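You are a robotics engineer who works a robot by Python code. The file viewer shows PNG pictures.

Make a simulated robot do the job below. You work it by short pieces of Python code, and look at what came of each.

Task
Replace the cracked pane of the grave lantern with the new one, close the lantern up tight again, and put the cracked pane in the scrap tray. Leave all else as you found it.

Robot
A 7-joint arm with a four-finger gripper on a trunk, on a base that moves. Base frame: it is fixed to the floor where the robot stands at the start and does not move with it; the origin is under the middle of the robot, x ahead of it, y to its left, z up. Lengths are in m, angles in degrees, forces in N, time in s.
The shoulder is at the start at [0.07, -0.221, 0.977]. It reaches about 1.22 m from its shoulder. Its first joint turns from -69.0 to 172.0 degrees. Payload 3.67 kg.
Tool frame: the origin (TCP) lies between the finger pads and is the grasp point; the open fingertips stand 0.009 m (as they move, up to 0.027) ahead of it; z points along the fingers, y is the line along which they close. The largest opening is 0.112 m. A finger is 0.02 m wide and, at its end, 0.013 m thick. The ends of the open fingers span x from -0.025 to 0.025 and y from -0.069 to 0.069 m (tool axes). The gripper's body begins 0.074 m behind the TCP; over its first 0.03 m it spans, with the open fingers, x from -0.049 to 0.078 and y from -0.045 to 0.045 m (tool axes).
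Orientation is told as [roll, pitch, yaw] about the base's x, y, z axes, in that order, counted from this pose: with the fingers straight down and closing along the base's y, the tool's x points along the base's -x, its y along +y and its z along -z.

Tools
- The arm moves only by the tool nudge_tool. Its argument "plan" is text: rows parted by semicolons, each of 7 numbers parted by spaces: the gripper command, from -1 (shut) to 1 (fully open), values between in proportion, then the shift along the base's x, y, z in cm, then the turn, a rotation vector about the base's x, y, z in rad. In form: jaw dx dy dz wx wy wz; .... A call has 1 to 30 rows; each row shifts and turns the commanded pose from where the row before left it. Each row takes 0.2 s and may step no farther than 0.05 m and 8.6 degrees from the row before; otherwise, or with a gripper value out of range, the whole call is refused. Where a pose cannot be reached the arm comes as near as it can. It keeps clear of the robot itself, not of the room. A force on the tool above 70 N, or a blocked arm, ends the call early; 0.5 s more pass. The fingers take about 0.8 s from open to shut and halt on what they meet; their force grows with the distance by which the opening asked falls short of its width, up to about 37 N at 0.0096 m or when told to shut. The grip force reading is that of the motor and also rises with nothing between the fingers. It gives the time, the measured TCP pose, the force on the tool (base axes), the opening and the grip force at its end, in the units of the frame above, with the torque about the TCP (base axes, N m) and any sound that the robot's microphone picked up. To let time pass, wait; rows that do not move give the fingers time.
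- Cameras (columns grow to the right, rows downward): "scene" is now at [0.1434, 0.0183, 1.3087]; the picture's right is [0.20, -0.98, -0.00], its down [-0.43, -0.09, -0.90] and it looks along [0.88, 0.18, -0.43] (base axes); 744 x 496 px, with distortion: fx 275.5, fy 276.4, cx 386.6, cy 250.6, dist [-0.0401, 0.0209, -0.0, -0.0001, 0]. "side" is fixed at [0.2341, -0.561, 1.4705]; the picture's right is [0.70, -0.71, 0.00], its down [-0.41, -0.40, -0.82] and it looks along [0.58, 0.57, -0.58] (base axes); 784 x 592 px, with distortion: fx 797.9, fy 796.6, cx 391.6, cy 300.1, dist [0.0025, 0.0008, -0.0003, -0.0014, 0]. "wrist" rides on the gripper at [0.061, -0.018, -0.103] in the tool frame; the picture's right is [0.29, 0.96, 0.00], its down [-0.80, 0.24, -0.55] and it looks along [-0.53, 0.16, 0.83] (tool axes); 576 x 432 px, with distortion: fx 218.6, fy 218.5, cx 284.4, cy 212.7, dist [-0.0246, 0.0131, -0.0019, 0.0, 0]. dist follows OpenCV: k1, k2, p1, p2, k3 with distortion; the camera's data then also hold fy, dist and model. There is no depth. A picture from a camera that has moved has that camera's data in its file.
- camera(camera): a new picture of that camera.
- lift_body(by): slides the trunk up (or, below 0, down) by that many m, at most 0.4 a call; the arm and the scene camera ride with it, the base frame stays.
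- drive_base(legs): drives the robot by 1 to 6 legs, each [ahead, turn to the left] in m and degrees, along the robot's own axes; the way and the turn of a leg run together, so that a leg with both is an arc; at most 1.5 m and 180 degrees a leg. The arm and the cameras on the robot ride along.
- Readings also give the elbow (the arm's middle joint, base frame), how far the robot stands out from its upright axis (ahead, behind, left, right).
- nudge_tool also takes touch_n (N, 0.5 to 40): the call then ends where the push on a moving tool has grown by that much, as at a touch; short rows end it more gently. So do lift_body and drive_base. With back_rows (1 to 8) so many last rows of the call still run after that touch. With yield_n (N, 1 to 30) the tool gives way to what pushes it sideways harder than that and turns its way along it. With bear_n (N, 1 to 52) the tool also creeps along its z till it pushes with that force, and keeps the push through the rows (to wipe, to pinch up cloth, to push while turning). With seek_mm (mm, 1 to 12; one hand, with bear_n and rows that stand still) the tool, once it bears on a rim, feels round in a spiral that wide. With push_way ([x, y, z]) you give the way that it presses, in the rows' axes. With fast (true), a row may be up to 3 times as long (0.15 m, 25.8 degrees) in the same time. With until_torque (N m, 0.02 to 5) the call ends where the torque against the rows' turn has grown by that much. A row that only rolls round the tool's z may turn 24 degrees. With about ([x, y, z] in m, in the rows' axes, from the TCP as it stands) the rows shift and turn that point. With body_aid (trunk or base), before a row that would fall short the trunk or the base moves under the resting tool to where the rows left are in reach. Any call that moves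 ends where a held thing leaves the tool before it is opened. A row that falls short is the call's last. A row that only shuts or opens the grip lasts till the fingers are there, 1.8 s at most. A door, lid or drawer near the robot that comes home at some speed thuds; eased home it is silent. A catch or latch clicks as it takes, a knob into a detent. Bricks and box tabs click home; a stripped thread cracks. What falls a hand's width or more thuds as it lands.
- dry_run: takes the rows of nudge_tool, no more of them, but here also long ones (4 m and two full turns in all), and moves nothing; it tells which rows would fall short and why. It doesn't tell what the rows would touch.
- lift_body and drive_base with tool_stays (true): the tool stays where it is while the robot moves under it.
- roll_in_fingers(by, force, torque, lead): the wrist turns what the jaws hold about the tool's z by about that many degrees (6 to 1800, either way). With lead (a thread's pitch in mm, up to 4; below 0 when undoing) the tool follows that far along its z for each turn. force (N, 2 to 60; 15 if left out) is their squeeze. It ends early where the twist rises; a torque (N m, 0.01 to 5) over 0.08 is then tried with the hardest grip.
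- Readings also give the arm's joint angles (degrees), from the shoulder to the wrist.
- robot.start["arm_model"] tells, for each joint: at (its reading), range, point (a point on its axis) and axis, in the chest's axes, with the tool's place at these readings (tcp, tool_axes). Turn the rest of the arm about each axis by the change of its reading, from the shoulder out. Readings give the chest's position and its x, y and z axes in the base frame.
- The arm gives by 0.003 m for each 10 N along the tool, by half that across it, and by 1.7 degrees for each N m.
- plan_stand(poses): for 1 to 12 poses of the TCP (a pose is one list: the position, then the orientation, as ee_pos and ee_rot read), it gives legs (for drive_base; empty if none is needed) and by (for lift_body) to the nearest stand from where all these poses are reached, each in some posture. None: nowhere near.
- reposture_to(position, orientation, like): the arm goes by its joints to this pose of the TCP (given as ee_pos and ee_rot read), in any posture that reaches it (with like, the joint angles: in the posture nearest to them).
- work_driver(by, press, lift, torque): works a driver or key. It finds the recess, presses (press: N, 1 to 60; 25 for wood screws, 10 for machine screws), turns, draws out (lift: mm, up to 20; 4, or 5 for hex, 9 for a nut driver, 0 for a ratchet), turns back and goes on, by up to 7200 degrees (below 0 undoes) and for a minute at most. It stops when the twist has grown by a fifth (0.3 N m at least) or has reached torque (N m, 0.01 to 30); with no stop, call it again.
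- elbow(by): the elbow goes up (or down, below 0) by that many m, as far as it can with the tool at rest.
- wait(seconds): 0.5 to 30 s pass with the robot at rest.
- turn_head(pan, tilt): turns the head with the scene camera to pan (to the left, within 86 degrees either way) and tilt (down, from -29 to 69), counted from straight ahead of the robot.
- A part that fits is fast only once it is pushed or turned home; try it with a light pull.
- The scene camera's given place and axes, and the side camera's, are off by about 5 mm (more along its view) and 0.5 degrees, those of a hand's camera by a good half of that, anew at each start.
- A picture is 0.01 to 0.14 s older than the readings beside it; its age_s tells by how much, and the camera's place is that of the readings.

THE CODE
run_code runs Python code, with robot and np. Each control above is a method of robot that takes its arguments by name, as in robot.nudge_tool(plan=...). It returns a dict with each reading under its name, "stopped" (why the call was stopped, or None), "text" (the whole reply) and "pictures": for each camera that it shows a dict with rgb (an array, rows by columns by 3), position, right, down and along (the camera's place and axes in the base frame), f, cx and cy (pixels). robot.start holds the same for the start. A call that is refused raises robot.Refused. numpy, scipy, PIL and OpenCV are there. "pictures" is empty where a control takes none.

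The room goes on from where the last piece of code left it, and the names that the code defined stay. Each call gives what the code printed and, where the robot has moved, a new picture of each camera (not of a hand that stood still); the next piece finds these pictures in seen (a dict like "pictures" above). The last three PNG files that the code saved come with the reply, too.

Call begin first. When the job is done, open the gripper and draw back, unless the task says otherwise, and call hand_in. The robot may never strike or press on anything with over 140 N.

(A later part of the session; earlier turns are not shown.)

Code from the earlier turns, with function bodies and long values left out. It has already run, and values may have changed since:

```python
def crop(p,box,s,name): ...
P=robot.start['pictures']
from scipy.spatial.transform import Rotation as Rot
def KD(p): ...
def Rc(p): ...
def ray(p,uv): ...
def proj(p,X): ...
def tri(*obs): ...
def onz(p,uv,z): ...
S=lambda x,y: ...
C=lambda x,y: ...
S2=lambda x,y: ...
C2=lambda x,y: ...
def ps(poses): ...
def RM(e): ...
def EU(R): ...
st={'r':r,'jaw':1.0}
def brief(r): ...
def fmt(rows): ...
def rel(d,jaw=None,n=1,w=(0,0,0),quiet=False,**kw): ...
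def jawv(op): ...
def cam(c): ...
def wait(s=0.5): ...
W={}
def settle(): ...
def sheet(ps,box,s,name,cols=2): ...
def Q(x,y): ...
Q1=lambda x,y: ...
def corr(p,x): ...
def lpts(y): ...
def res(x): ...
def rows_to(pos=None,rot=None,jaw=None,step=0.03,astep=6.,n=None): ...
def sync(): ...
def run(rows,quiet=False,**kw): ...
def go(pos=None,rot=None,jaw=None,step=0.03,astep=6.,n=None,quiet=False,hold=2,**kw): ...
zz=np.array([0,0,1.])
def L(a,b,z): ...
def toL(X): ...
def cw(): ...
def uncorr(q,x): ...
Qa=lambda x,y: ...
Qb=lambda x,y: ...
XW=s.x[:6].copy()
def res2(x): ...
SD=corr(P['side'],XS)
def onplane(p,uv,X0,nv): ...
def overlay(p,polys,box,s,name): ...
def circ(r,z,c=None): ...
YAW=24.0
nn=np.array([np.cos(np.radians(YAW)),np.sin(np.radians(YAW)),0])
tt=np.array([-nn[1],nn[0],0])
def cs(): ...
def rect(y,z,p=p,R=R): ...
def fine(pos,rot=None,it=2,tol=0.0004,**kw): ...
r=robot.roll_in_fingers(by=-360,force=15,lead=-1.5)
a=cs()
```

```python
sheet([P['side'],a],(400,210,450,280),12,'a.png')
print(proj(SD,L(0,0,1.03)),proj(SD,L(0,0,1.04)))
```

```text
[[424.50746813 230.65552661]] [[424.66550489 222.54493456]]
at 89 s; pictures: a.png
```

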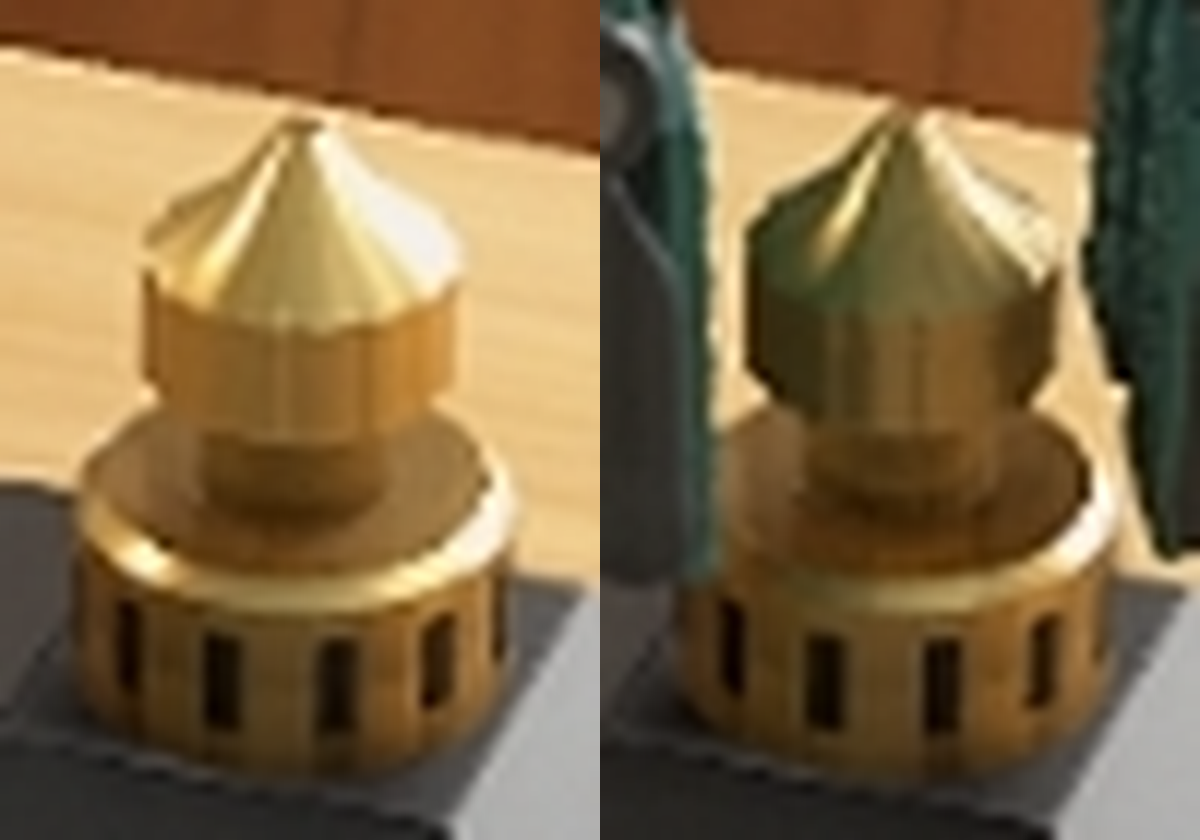

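```python
r=robot.roll_in_fingers(by=-720,force=15,lead=-1.3); st['r']=r; brief(r)
a=cs();sheet([P['side'],a],(400,200,450,280),12,'a.png')
```

```text
t 145.0 pos [0.7895, -0.0629, 1.0451] rot [0.8, 0.5, 49.8] F [0.1, 0.1, -0.2] T [0.03, 0.0, -0.03] open 0.0387 ff 0.0 stop None
   > mean force: [-0.43, 0.07, 0.3]
   > fingers rolled: -720.0
   > strokes: 6
at 145 s; pictures: scene, wrist, side, a.png
```

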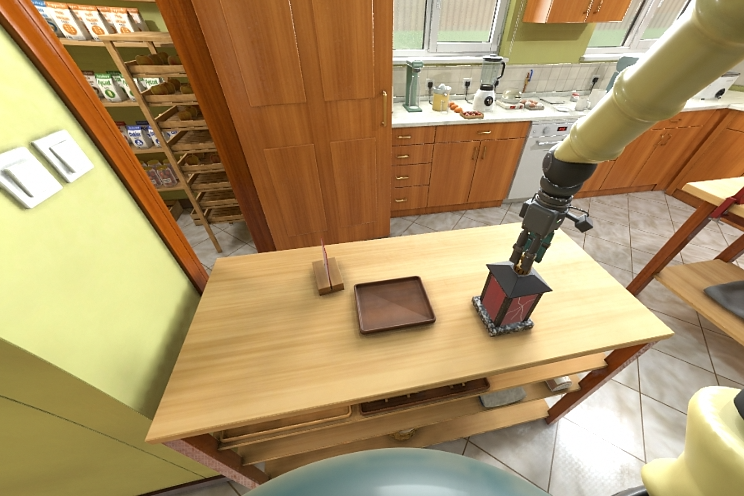

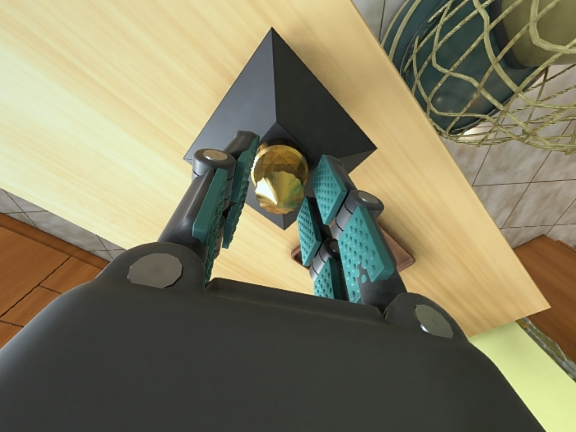

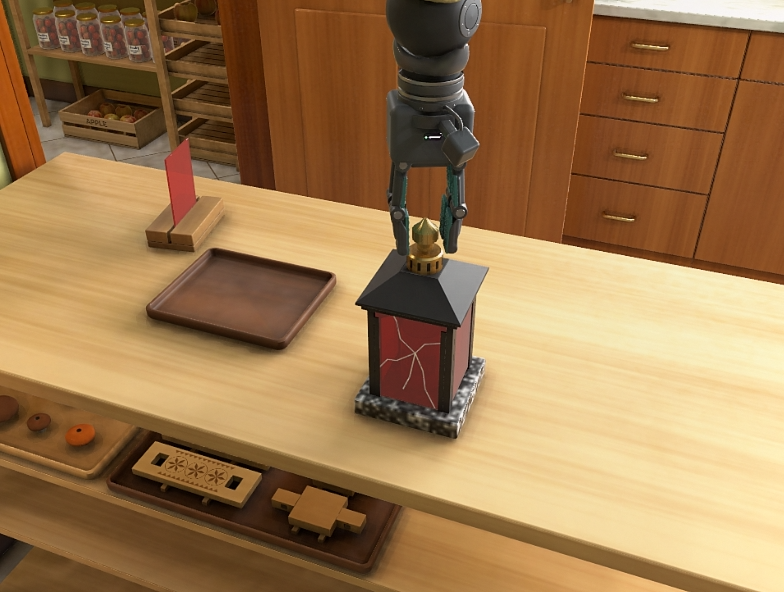

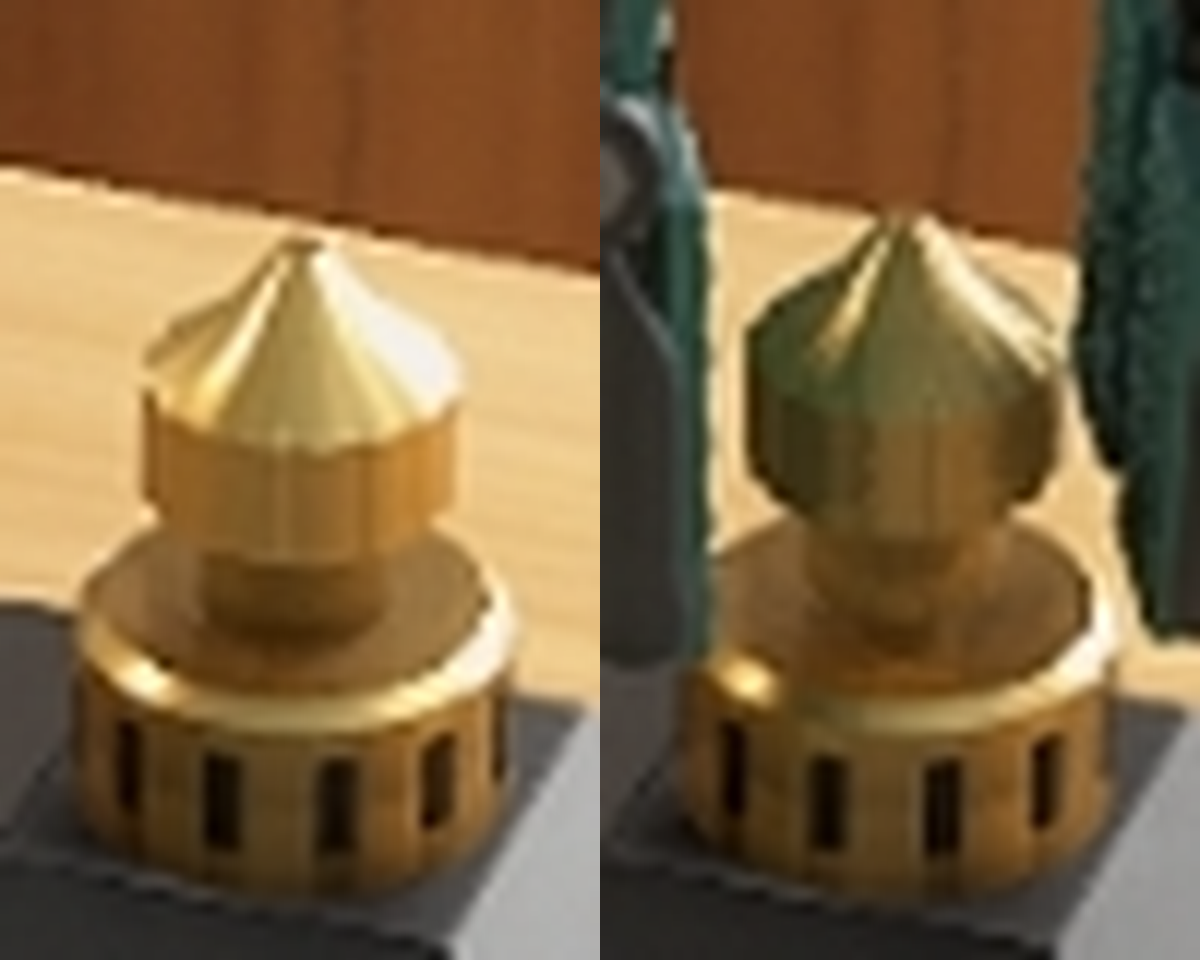

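```python
sync()
AX=np.array([0.7899,-0.0636,0])
go(AX+1.0415*zz,[0,0,48]); fine(AX+1.0415*zz,[0,0,48],it=1)
r=robot.roll_in_fingers(by=-720,force=15,lead=-1.0); st['r']=r; brief(r)
a=cs();sheet([P['side'],a],(400,200,450,280),12,'a.png')
```

```text
t 145.7 pos [0.7895, -0.0632, 1.0435] rot [0.0, -0.1, 48.3] F [-1.7, 0.7, 5.4] T [0.02, 0.02, 0.01] open 0.0255 ff 15.9 stop None
   > mean force: [-1.0, 1.08, 3.44]
   > joints allow a turn about the tool's z of: [140.0, -180.0]
fine [1.0000e-04 8.0000e-04 1.0435e+00] [0.0, 0.0, 47.6] [-2.9, 0.1, 8.7]
t 178.5 pos [0.7901, -0.0631, 1.0525] rot [0.3, 0.2, -151.9] F [-0.8, 0.2, 0.2] T [0.0, 0.01, 0.01] open 0.0255 ff 36.9 stop it has come off its thread and is still held
   > fingers rolled: -520.0
   > strokes: 4
   > stopped: it has come off its thread and is still held
at 179 s; pictures: scene, wrist, side, a.png
```

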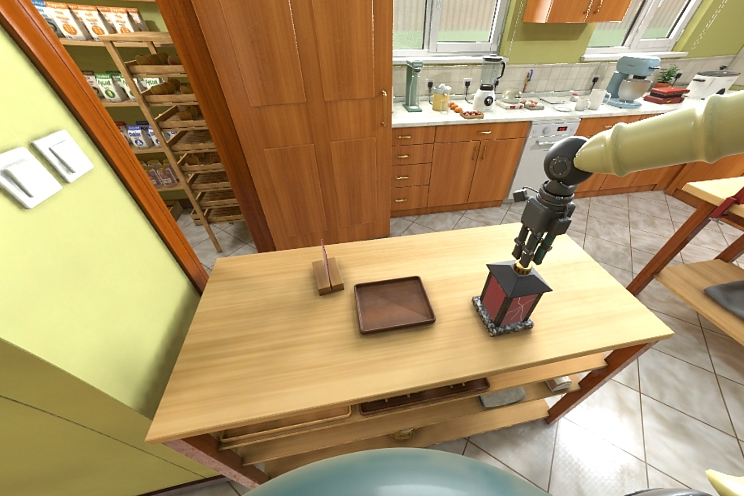

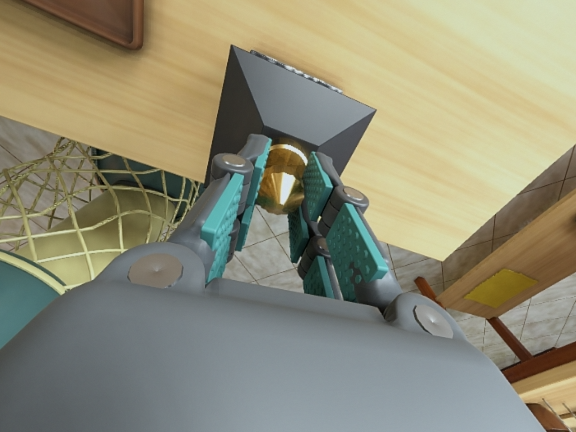

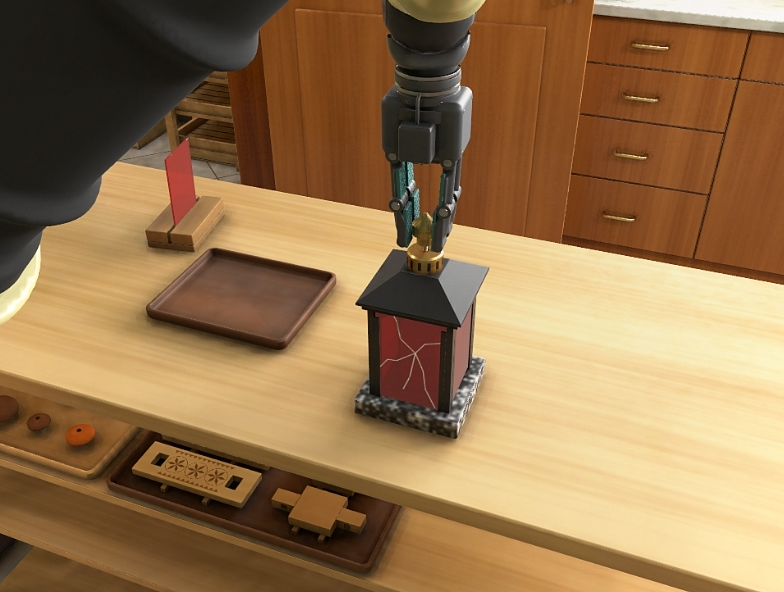

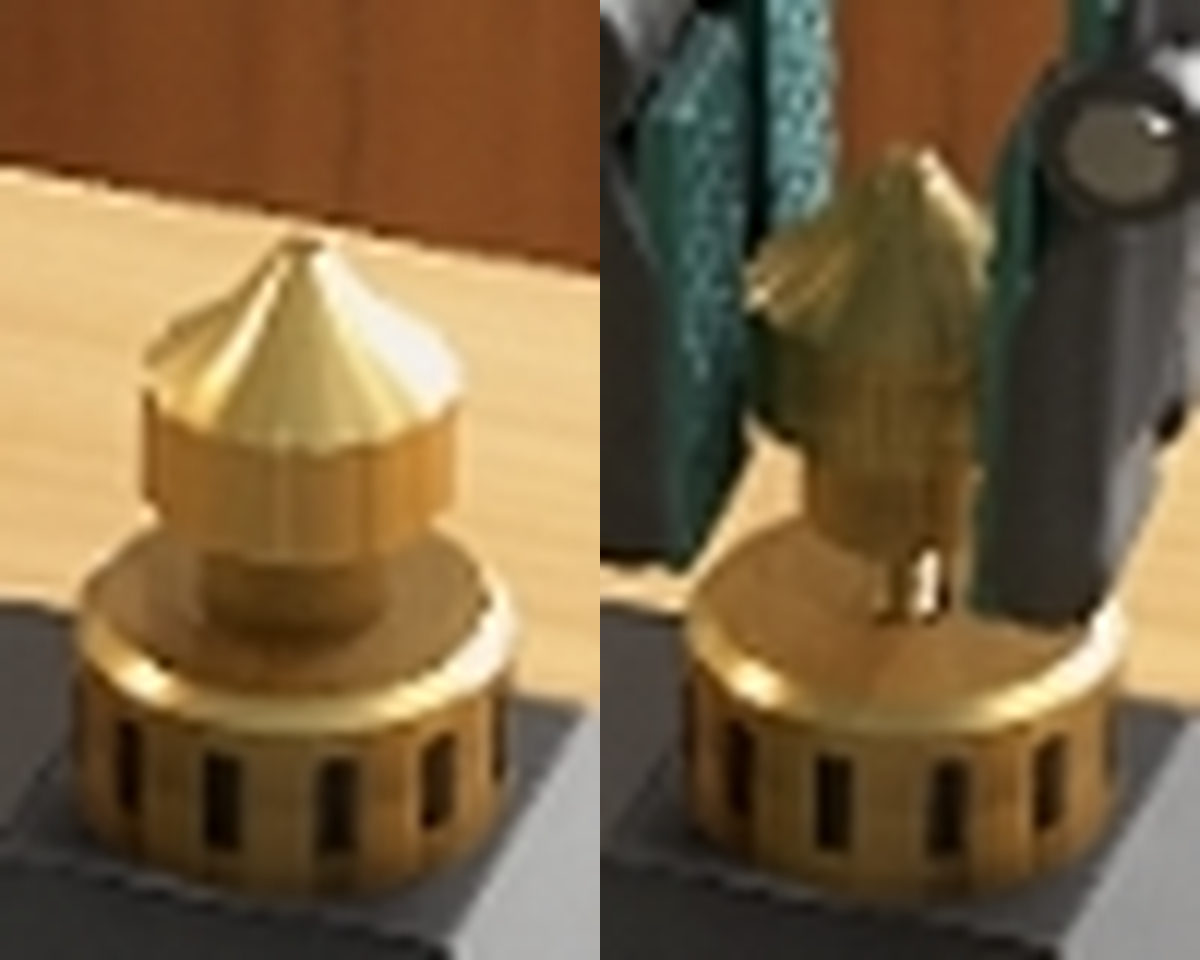

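```python
sync(); st['jaw']=-1
print(st['r']['joint angles'],st['r']['elbow'])
rel([0,0,0.012],n=6,touch_n=6)
a=cs()
rel([0,0,0.02],n=6,touch_n=6)
b=cs();sheet([a,b],(395,170,455,280),9,'a.png')
```

```text
[168.3, 46.6, -0.4, 123.4, -58.3, -57.0, -157.6] [0.5001, -0.3614, 1.5186]
t 180.1 pos [0.791, -0.0629, 1.063] rot [0.3, 0.2, -151.9] F [0.3, 0.9, -0.1] T [-0.03, -0.03, 0.04] open 0.0255 ff 36.8 stop None
   > joints allow a turn about the tool's z of: [290.0, -20.0]
t 181.8 pos [0.7893, -0.0635, 1.084] rot [0.3, 0.2, -151.9] F [0.5, 0.2, -0.6] T [-0.01, 0.01, 0.0] open 0.0255 ff 37.0 stop None
   > joints allow a turn about the tool's z of: [320.0, -20.0]
at 182 s; pictures: scene, wrist, side, a.png
```

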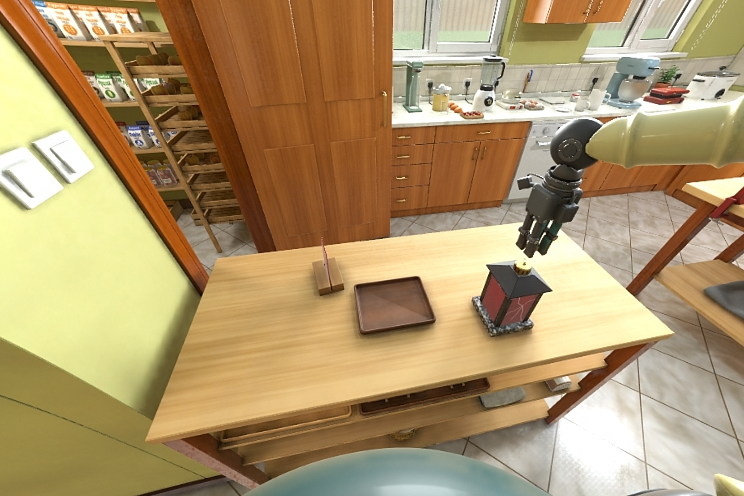

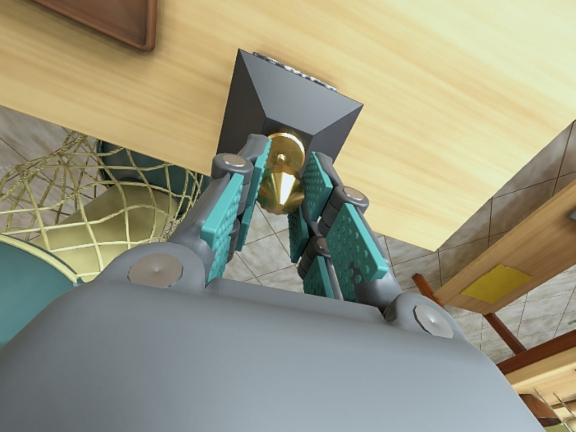

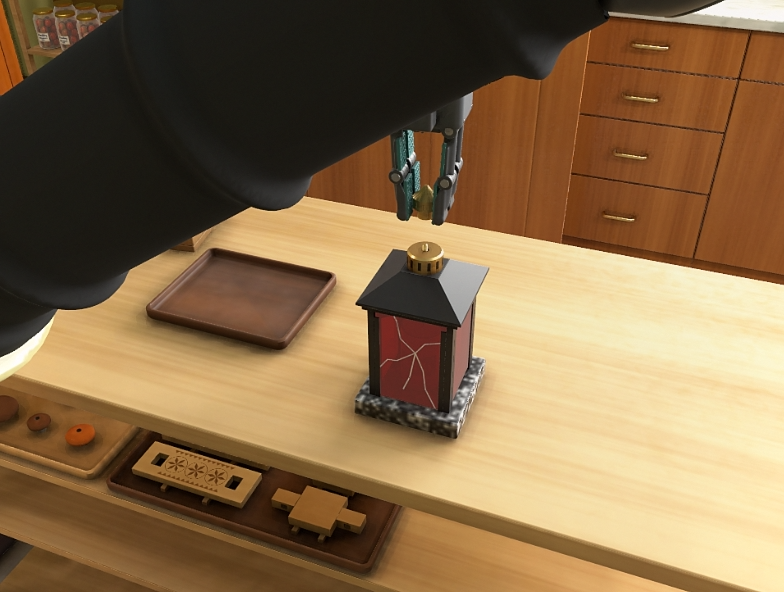

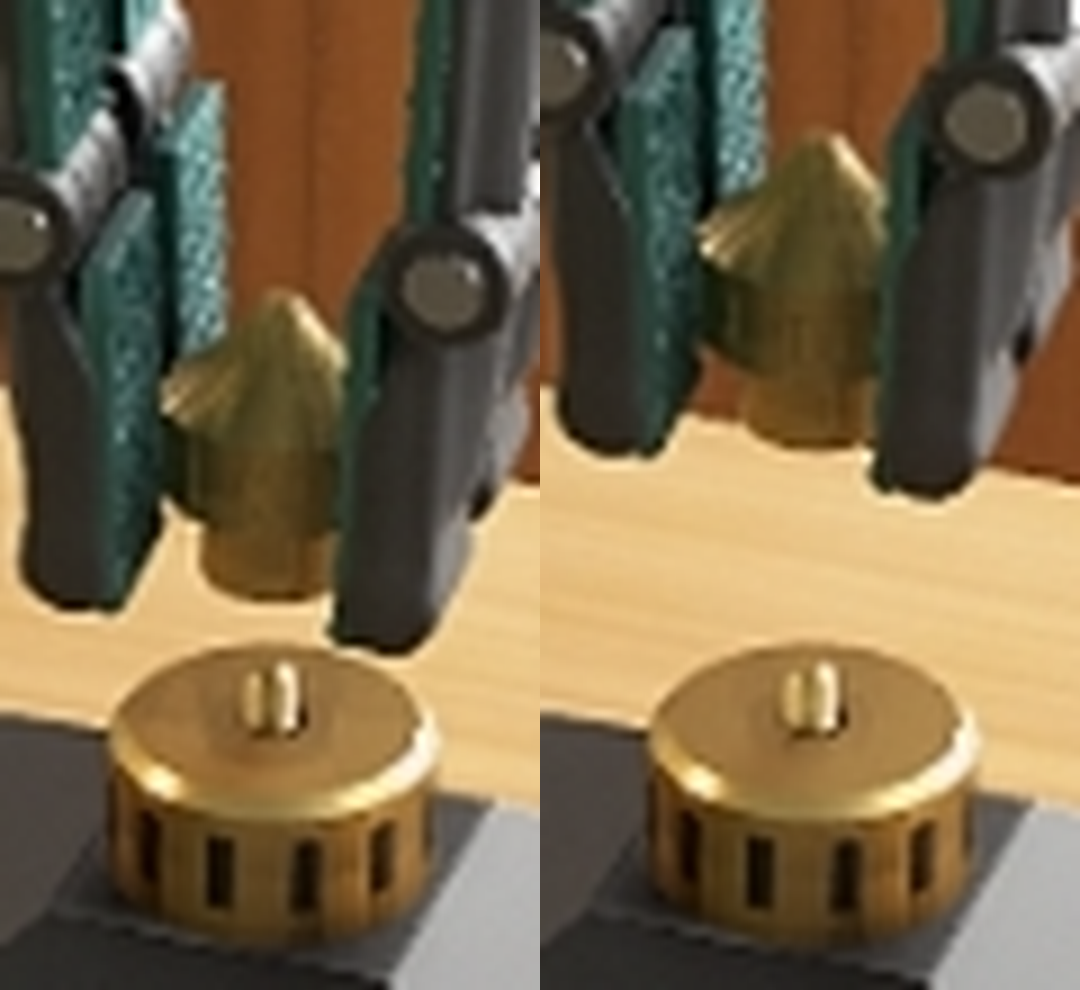

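```python
go(L(0,0,1.11),quiet=True,hold=0)
go(L(0,-0.10,1.11),[0,0,120],quiet=True,hold=0,astep=8)
go(L(0,-0.28,1.08),[0,0,YAW],quiet=True,hold=0,astep=8)
print(st['r']['joint angles'])
KP=L(0.0,-0.28,0)
go(KP+0.86*zz); fine(KP+0.86*zz,[0,0,YAW],it=1)
r=rel([0,0,-0.036],n=18,touch_n=3)
a=cs();crop(a,(520,300,760,540),4,'a.png')
```

```text
[158.3, 89.8, 37.2, 100.2, -87.8, -105.4, 8.7]
t 192.1 pos [0.9026, -0.3182, 0.8607] rot [0.1, 0.1, 23.8] F [0.0, -0.1, -0.5] T [0.0, -0.04, 0.03] open 0.0255 ff 36.6 stop None
   > mean force: [0.09, -0.11, -0.9]
   > joints allow a turn about the tool's z of: [160.0, -170.0]
fine [-0.0018 -0.2825  0.8608] [0.2, 0.1, 24.3] [0.5, -0.5, 0.2]
t 196.9 pos [0.9036, -0.3214, 0.8317] rot [0.1, 0.1, 24.3] F [-0.6, 1.1, -0.6] T [-0.01, 0.03, -0.01] open 0.0255 ff 37.0 stop stopped in row 15: the force on the tool changed by as much as was asked; the commanded pose now lies on the row's line, as far along as the tool got
   > joints allow a turn about the tool's z of: [160.0, -170.0]
   > stopped in row 15: the force on the tool changed by as much as was asked; the commanded pose now lies on the row's line, as far along as the tool got
at 197 s; pictures: scene, wrist, side, a.png
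```

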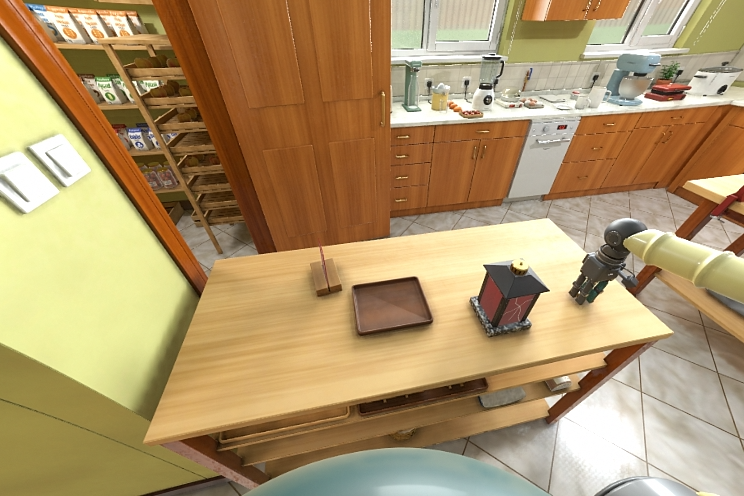

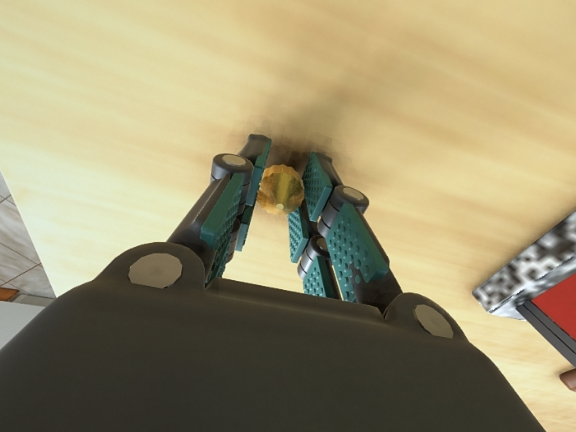

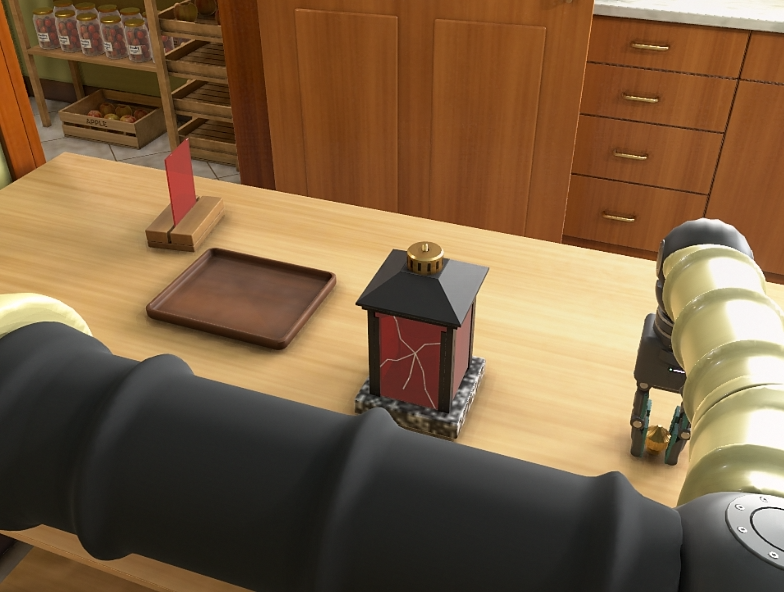

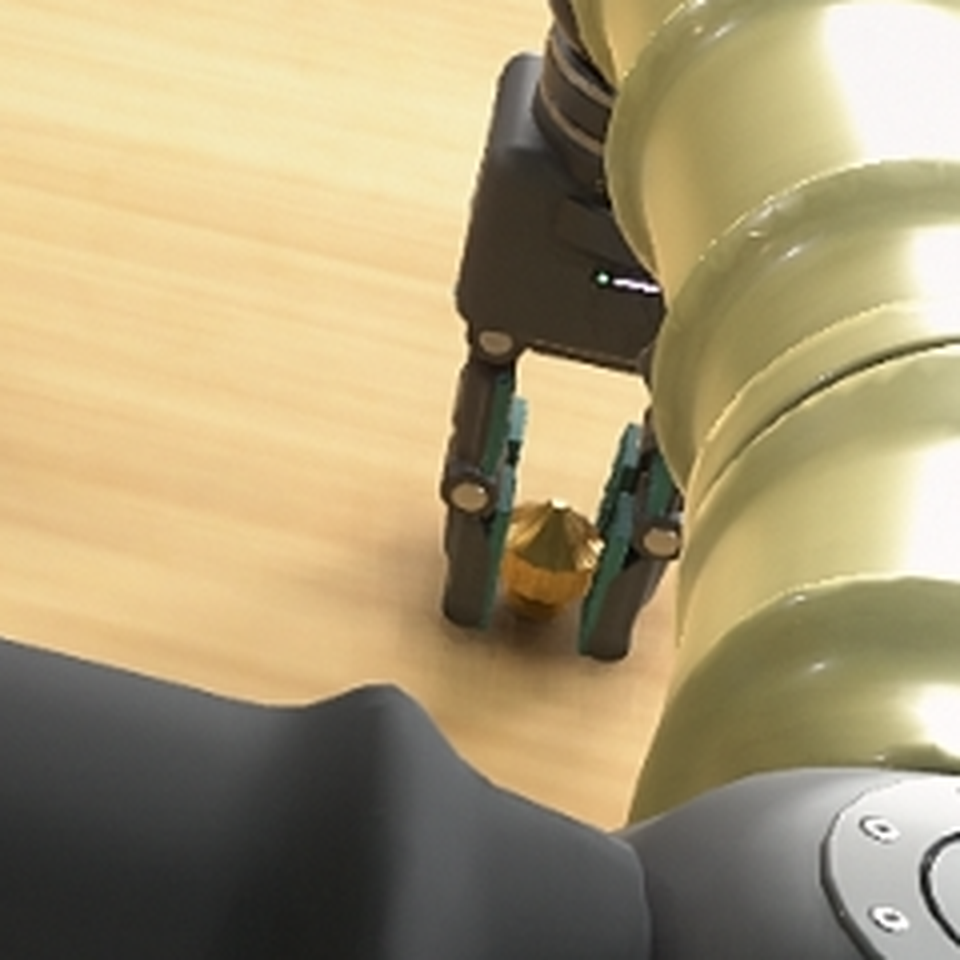

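```python
print(st['r']['elbow'],st['r']['joint angles'])
for i in range(4):
    r=run([[-1,0,0,-0.04,0,0,0]]+[[-1,0,0,0,0,0,0]]*3,quiet=True)
    print(r['ee_pos'],r['mean force'])
    if r['mean force'][2]>1.0: break
KG=(np.array(r['ee_pos']),r['ee_rot'])
run([[jawv(o),0,0,0,0,0,0] for o in (0.020,0.024,0.028,0.032,0.038,0.045,0.045)])
rel([0,0,0.07],n=7)
a=cw();crop(a,(200,100,380,280),4,'a.png')
```

```text
[0.4792, -0.5223, 1.1601] [144.8, 91.4, 23.1, 99.1, -93.5, -78.3, 6.6]
[0.9037, -0.3218, 0.8316] [0.17, 0.16, -0.14]
[0.9041, -0.3214, 0.8316] [-0.5, -0.51, 1.37]
t 200.9 pos [0.9053, -0.3226, 0.8316] rot [0.3, 0.0, 24.3] F [-0.1, 0.0, -0.3] T [0.01, 0.0, -0.02] open 0.0449 ff 0.0 stop None
   > mean force: [0.36, -0.34, 0.63]
   > joints allow a turn about the tool's z of: [160.0, -170.0]
t 202.7 pos [0.9035, -0.3211, 0.9019] rot [0.3, 0.0, 24.3] F [-0.3, 0.3, -0.6] T [0.0, -0.01, 0.01] open 0.0449 ff 0.1 stop None
   > joints allow a turn about the tool's z of: [160.0, -170.0]
at 203 s; pictures: scene, wrist, side, a.png
```

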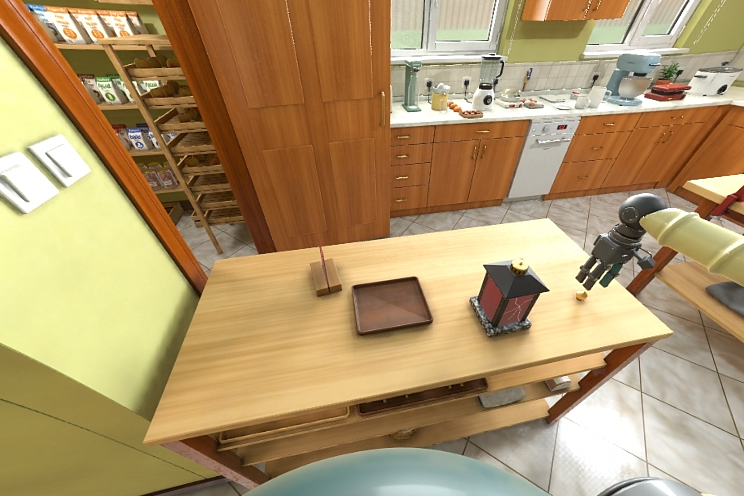

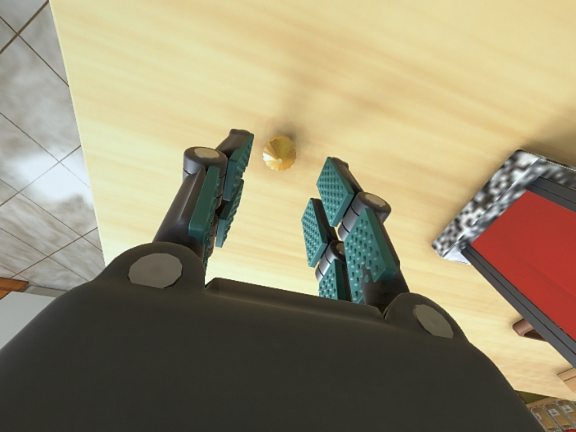

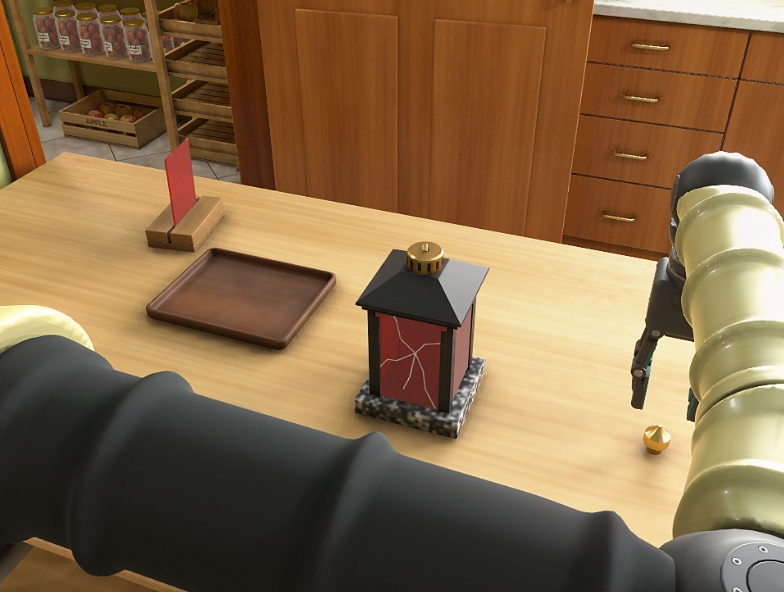

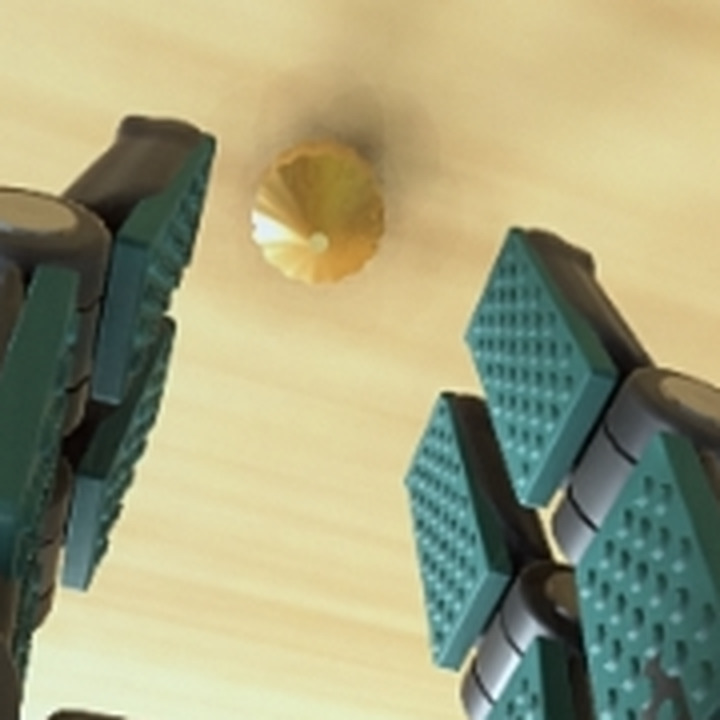

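```python
go(L(0,-0.28,1.09),quiet=True,hold=0)
r=robot.elbow(by=0.4); st['r']=r; brief(r); print(r['joint angles'],r['elbow'])
go(AX+1.09*zz,[0,0,YAW],jaw=jawv(0.058)); print(st['r']['joint angles'],st['r']['elbow'])
fine(AX+1.09*zz,[0,0,YAW],it=1)
B1=cw();crop(B1,(170,40,410,280),4,'a.png')
```

```text
t 205.7 pos [0.9058, -0.3213, 1.0914] rot [0.0, -0.2, 24.3] F [-0.1, 0.1, 0.9] T [0.0, -0.02, -0.03] open 0.0449 ff 0.0 stop None
   > out of reach, approached as far as the arm can: row 1
[154.8, 89.7, 40.7, 98.7, -87.9, -105.3, 6.8] [0.4881, -0.5157, 1.1893]
t 209.0 pos [0.7912, -0.0644, 1.0909] rot [0.2, -0.1, 23.7] F [0.0, 0.2, 0.0] T [0.0, 0.02, -0.01] open 0.0582 ff 0.1 stop None
   > mean force: [0.03, 0.43, -0.08]
   > joints allow a turn about the tool's z of: [130.0, -210.0]
[148.1, 76.0, 41.9, 122.0, -75.2, -91.3, 38.9] [0.5373, -0.4745, 1.2935]
fine [-1.1000e-03  7.0000e-04  1.0908e+00] [-0.5, 0.0, 24.3] [0.1, 0.5, 0.1]
at 210 s; pictures: scene, wrist, side, a.png
```

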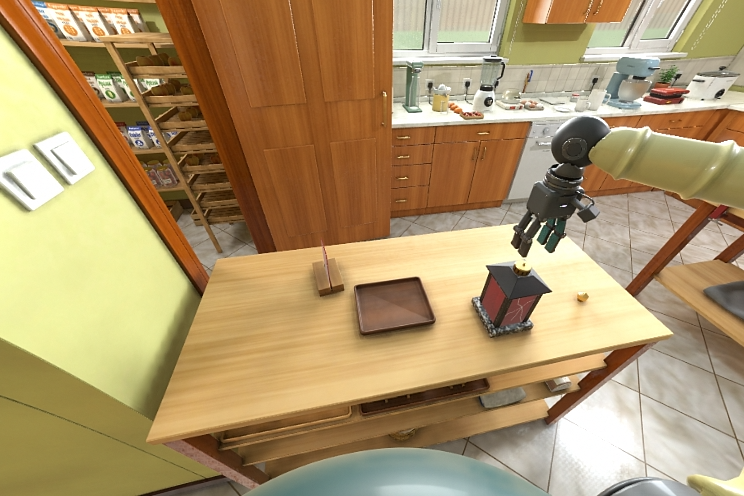

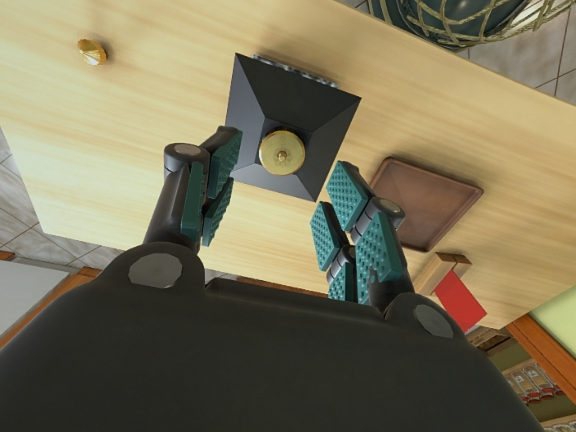

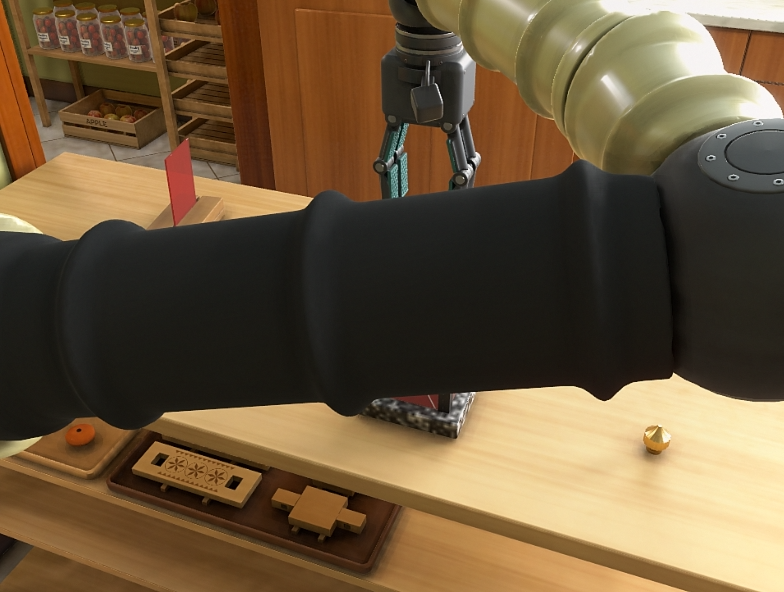

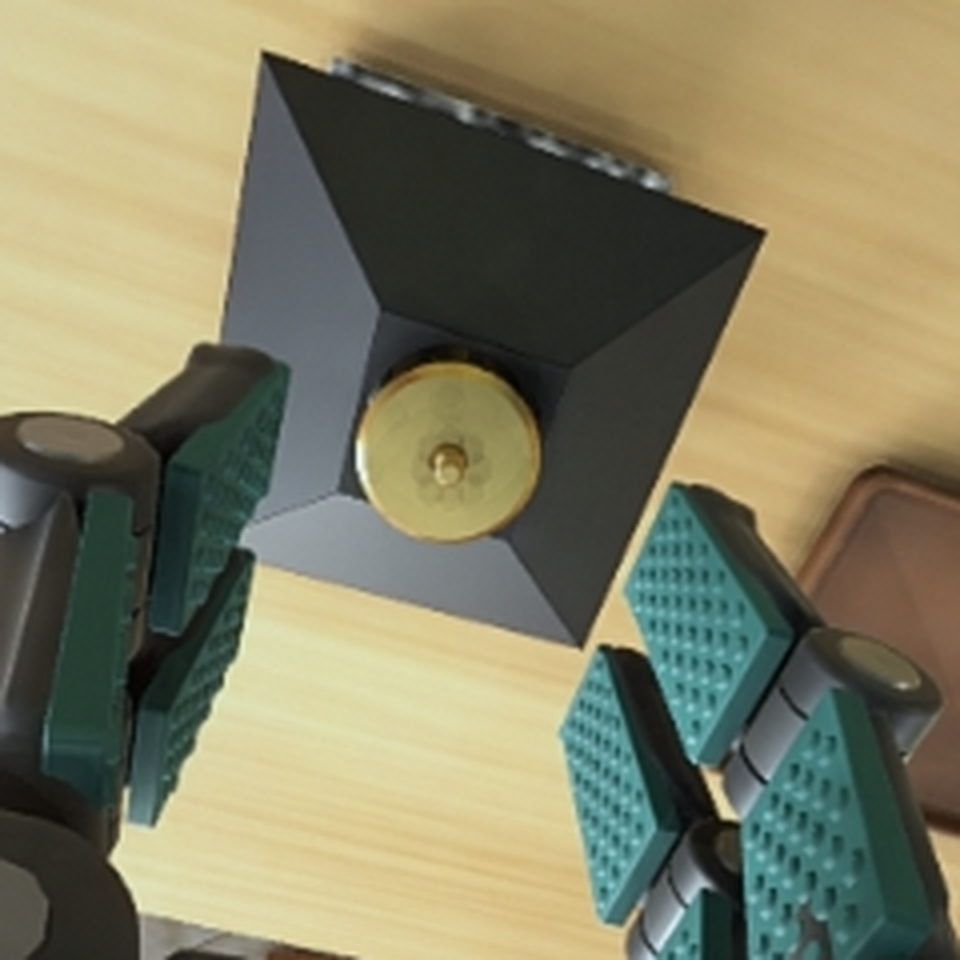

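```python
UP=[165,15,-15,121,-15,-45,-10]
def rp(pos,rot,like=UP):
    r=robot.reposture_to(position=[float(x) for x in pos],orientation=[float(x) for x in rot],like=like); st['r']=r; st['cmd']=[np.array(pos,float),RM(rot)]
    brief(r); print(r['joint angles'],r['elbow']); return r
go(AX+1.15*zz,quiet=True,hold=0)
rp(AX+1.15*zz,[0,0,YAW])
go(AX+1.04*zz,quiet=True)
go(AX+1.0185*zz,step=0.005,touch_n=5); print(st['r']['joint angles'])
a=cs();crop(a,(350,170,510,330),5,'a.png')
```

```text
t 216.5 pos [0.7897, -0.0644, 1.1501] rot [0.0, -0.2, 24.0] F [-0.4, -0.6, 0.1] T [-0.02, -0.02, 0.0] open 0.0582 ff 0.0 stop None
[169.2, 9.4, -20.2, 119.8, -6.7, -46.8, -19.2] [0.4153, -0.0917, 1.6751]
t 219.7 pos [0.7884, -0.0623, 1.0198] rot [0.0, -0.2, 24.0] F [-0.7, 0.0, 0.4] T [0.0, 0.0, 0.01] open 0.0582 ff 0.2 stop None
   > mean force: [-0.09, -0.05, -0.12]
   > joints allow a turn about the tool's z of: [150.0, -210.0]
[158.1, 12.8, -19.6, 124.1, -7.5, -31.0, -18.6]
at 220 s; pictures: scene, wrist, side, a.png
```

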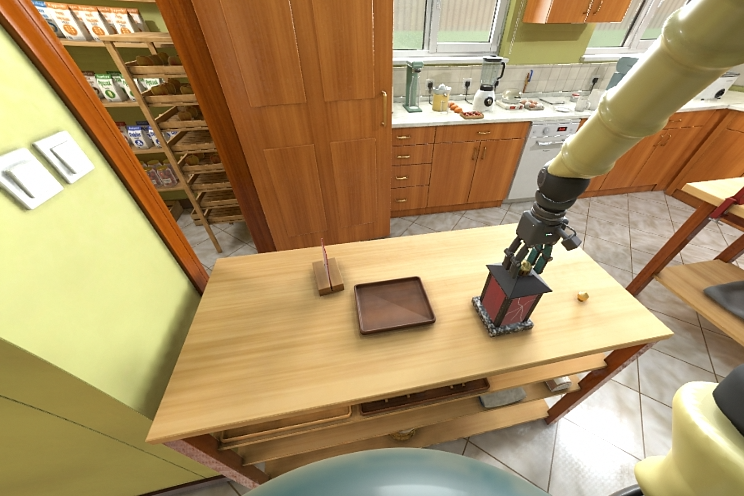

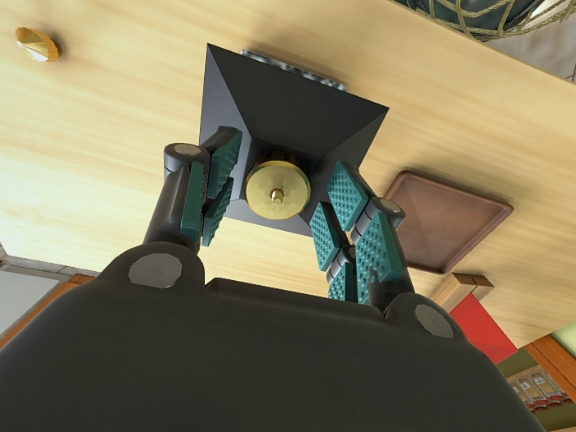

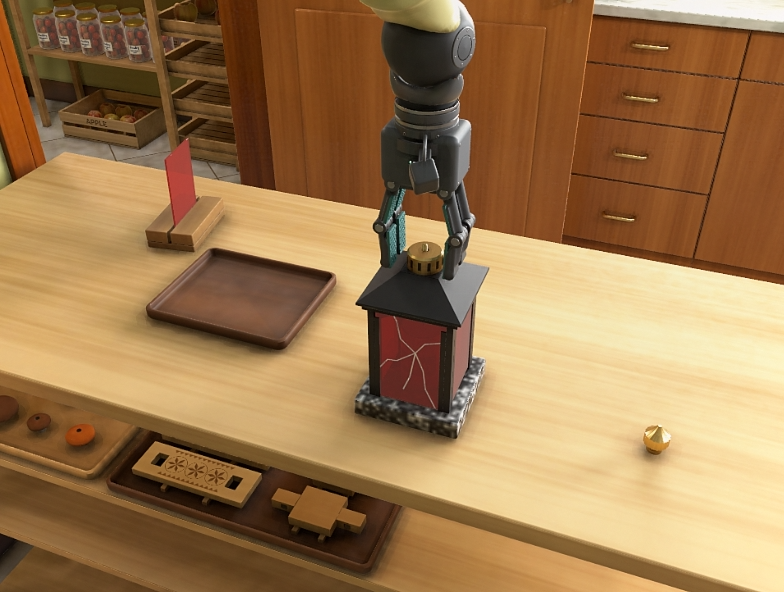

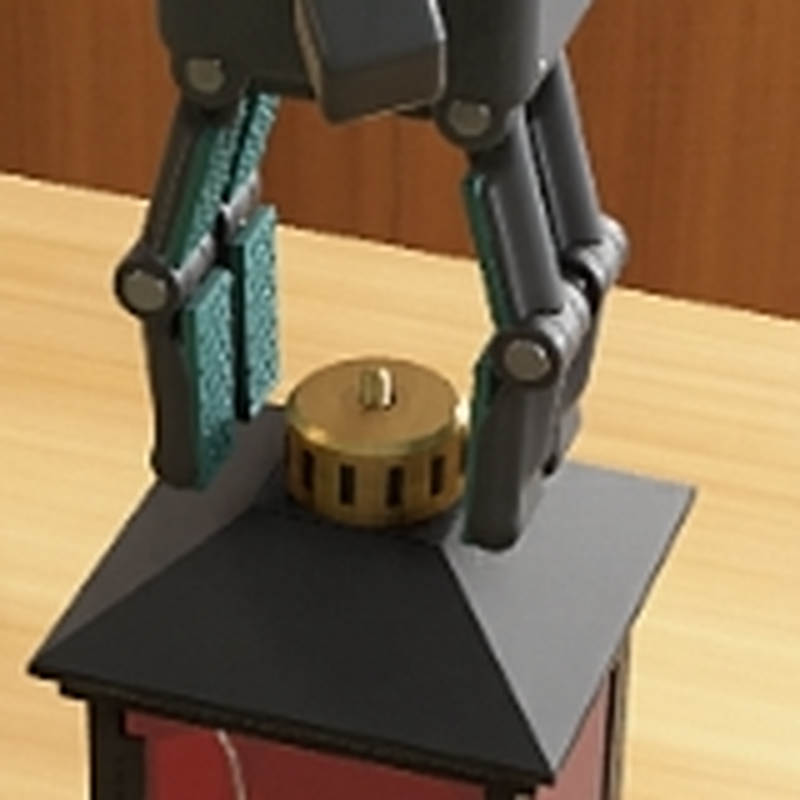

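```python
# wrist camera in the tool frame (mean over the views)
pp=[];rr=[]
for i in W:
    q=corr(W[i],XW);R=RM(q['ee'][1]);pp.append(R.T@(q['position']-np.array(q['ee'][0])));rr.append(R.T@Rc(q))
CT_p=np.mean(pp,0);CT_R=Rot.from_matrix(rr).mean().as_matrix();print(CT_p,np.std(pp,0))
def ct(p):
    q=dict(p);q['position']=CT_p;q['right'],q['down'],q['along']=CT_R.T;return q
b=cw()
ee=np.array(st['r']['ee_pos'])
a_=np.linspace(0,2*np.pi,40)
overlay(ct(b),[np.c_[r_*np.cos(a_),r_*np.sin(a_),0*a_+ee[2]-z_] for r_,z_ in((0.02,1.003),(0.003,1.005),(0.003,1.012))],(230,140,330,240),9,'a.png')
overlay(b,[circ(r_,z_,AX) for r_,z_ in((0.02,1.003),(0.003,1.005),(0.003,1.012))],(230,140,330,240),9,'b.png')
```

```text
[ 0.06037854 -0.01518629 -0.09966051] [0.00086883 0.00084534 0.00058681]
at 220 s; pictures: a.png, b.png
```

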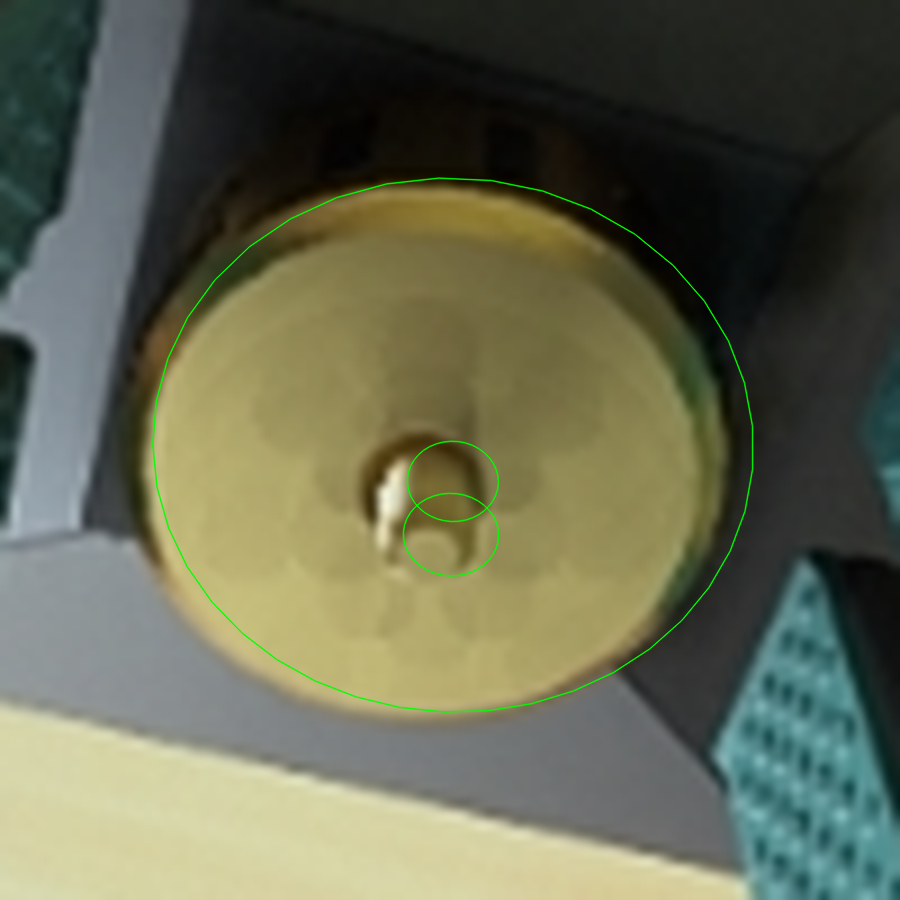

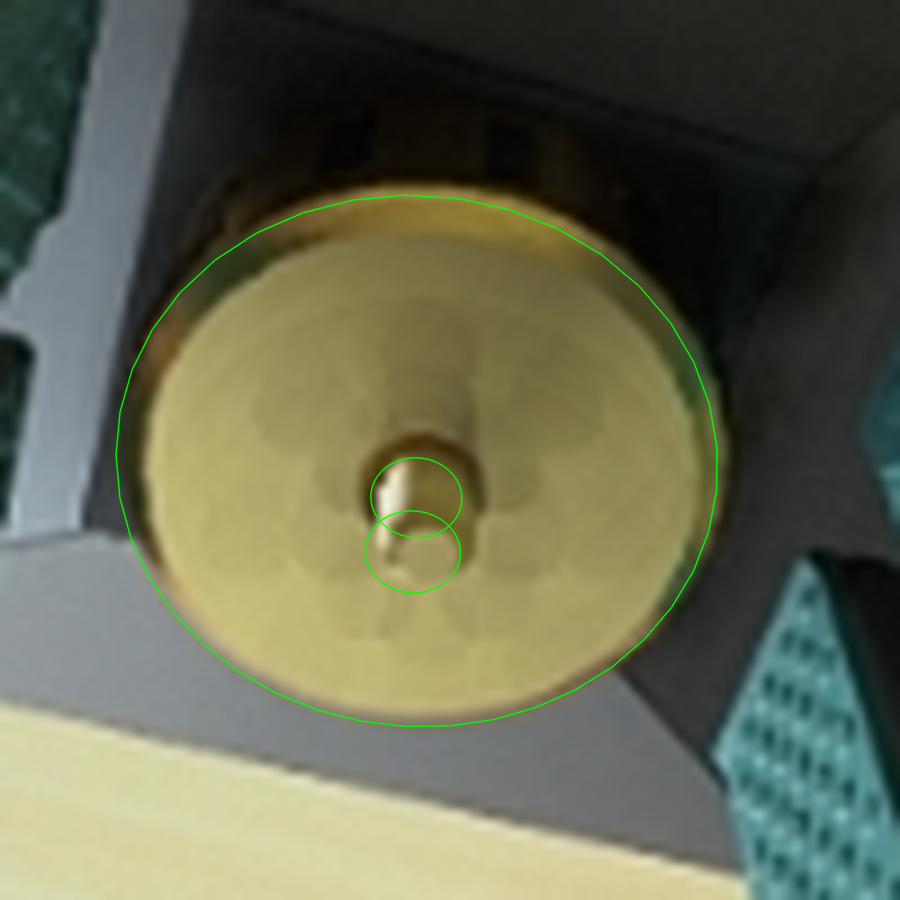

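```python
run([[st['jaw'],*((-0.0015*tt+0.0006*nn-0.001*zz)*100),0,0,0]]+[[st['jaw'],0,0,0,0,0,0]]*2)
run([[jawv(o),0,0,0,0,0,0] for o in (0.05,0.044,0.038,0.033,0.028,0.028,0.028,0.028)])
RG=(np.array(st['r']['ee_pos']),st['r']['ee_rot'],st['cmd'][0].copy())
RGpic=cw()
r=rel([0,0,0.012],n=8,touch_n=9)
r=wait(0.6)
a=cs();crop(a,(330,170,530,450),3.5,'a.png')
```

```text
t 220.3 pos [0.7893, -0.0638, 1.0178] rot [0.0, -0.2, 24.0] F [0.5, -0.2, -0.3] T [-0.01, 0.01, 0.04] open 0.0582 ff 0.1 stop None
   > mean force: [0.5, 0.2, 0.05]
   > joints allow a turn about the tool's z of: [150.0, -210.0]
t 223.1 pos [0.7901, -0.0639, 1.0181] rot [0.2, -0.1, 24.1] F [-0.6, -0.9, 1.3] T [0.06, 0.01, -0.02] open 0.0357 ff 28.0 stop None
   > mean force: [-0.03, -0.16, 0.61]
   > joints allow a turn about the tool's z of: [150.0, -210.0]
t 225.1 pos [0.7914, -0.0635, 1.0287] rot [0.2, -0.1, 24.2] F [-1.0, 0.1, -0.9] T [-0.03, 0.04, 0.0] open 0.0357 ff 27.8 stop None
   > joints allow a turn about the tool's z of: [140.0, -210.0]
t 225.7 pos [0.7914, -0.0637, 1.0285] rot [0.2, -0.1, 24.2] F [-0.8, 0.2, -1.4] T [-0.01, -0.01, 0.02] open 0.0357 ff 27.6 stop None
   > mean force: [-0.54, 0.33, -1.68]
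at 226 s; pictures: scene, wrist, side, a.png
```

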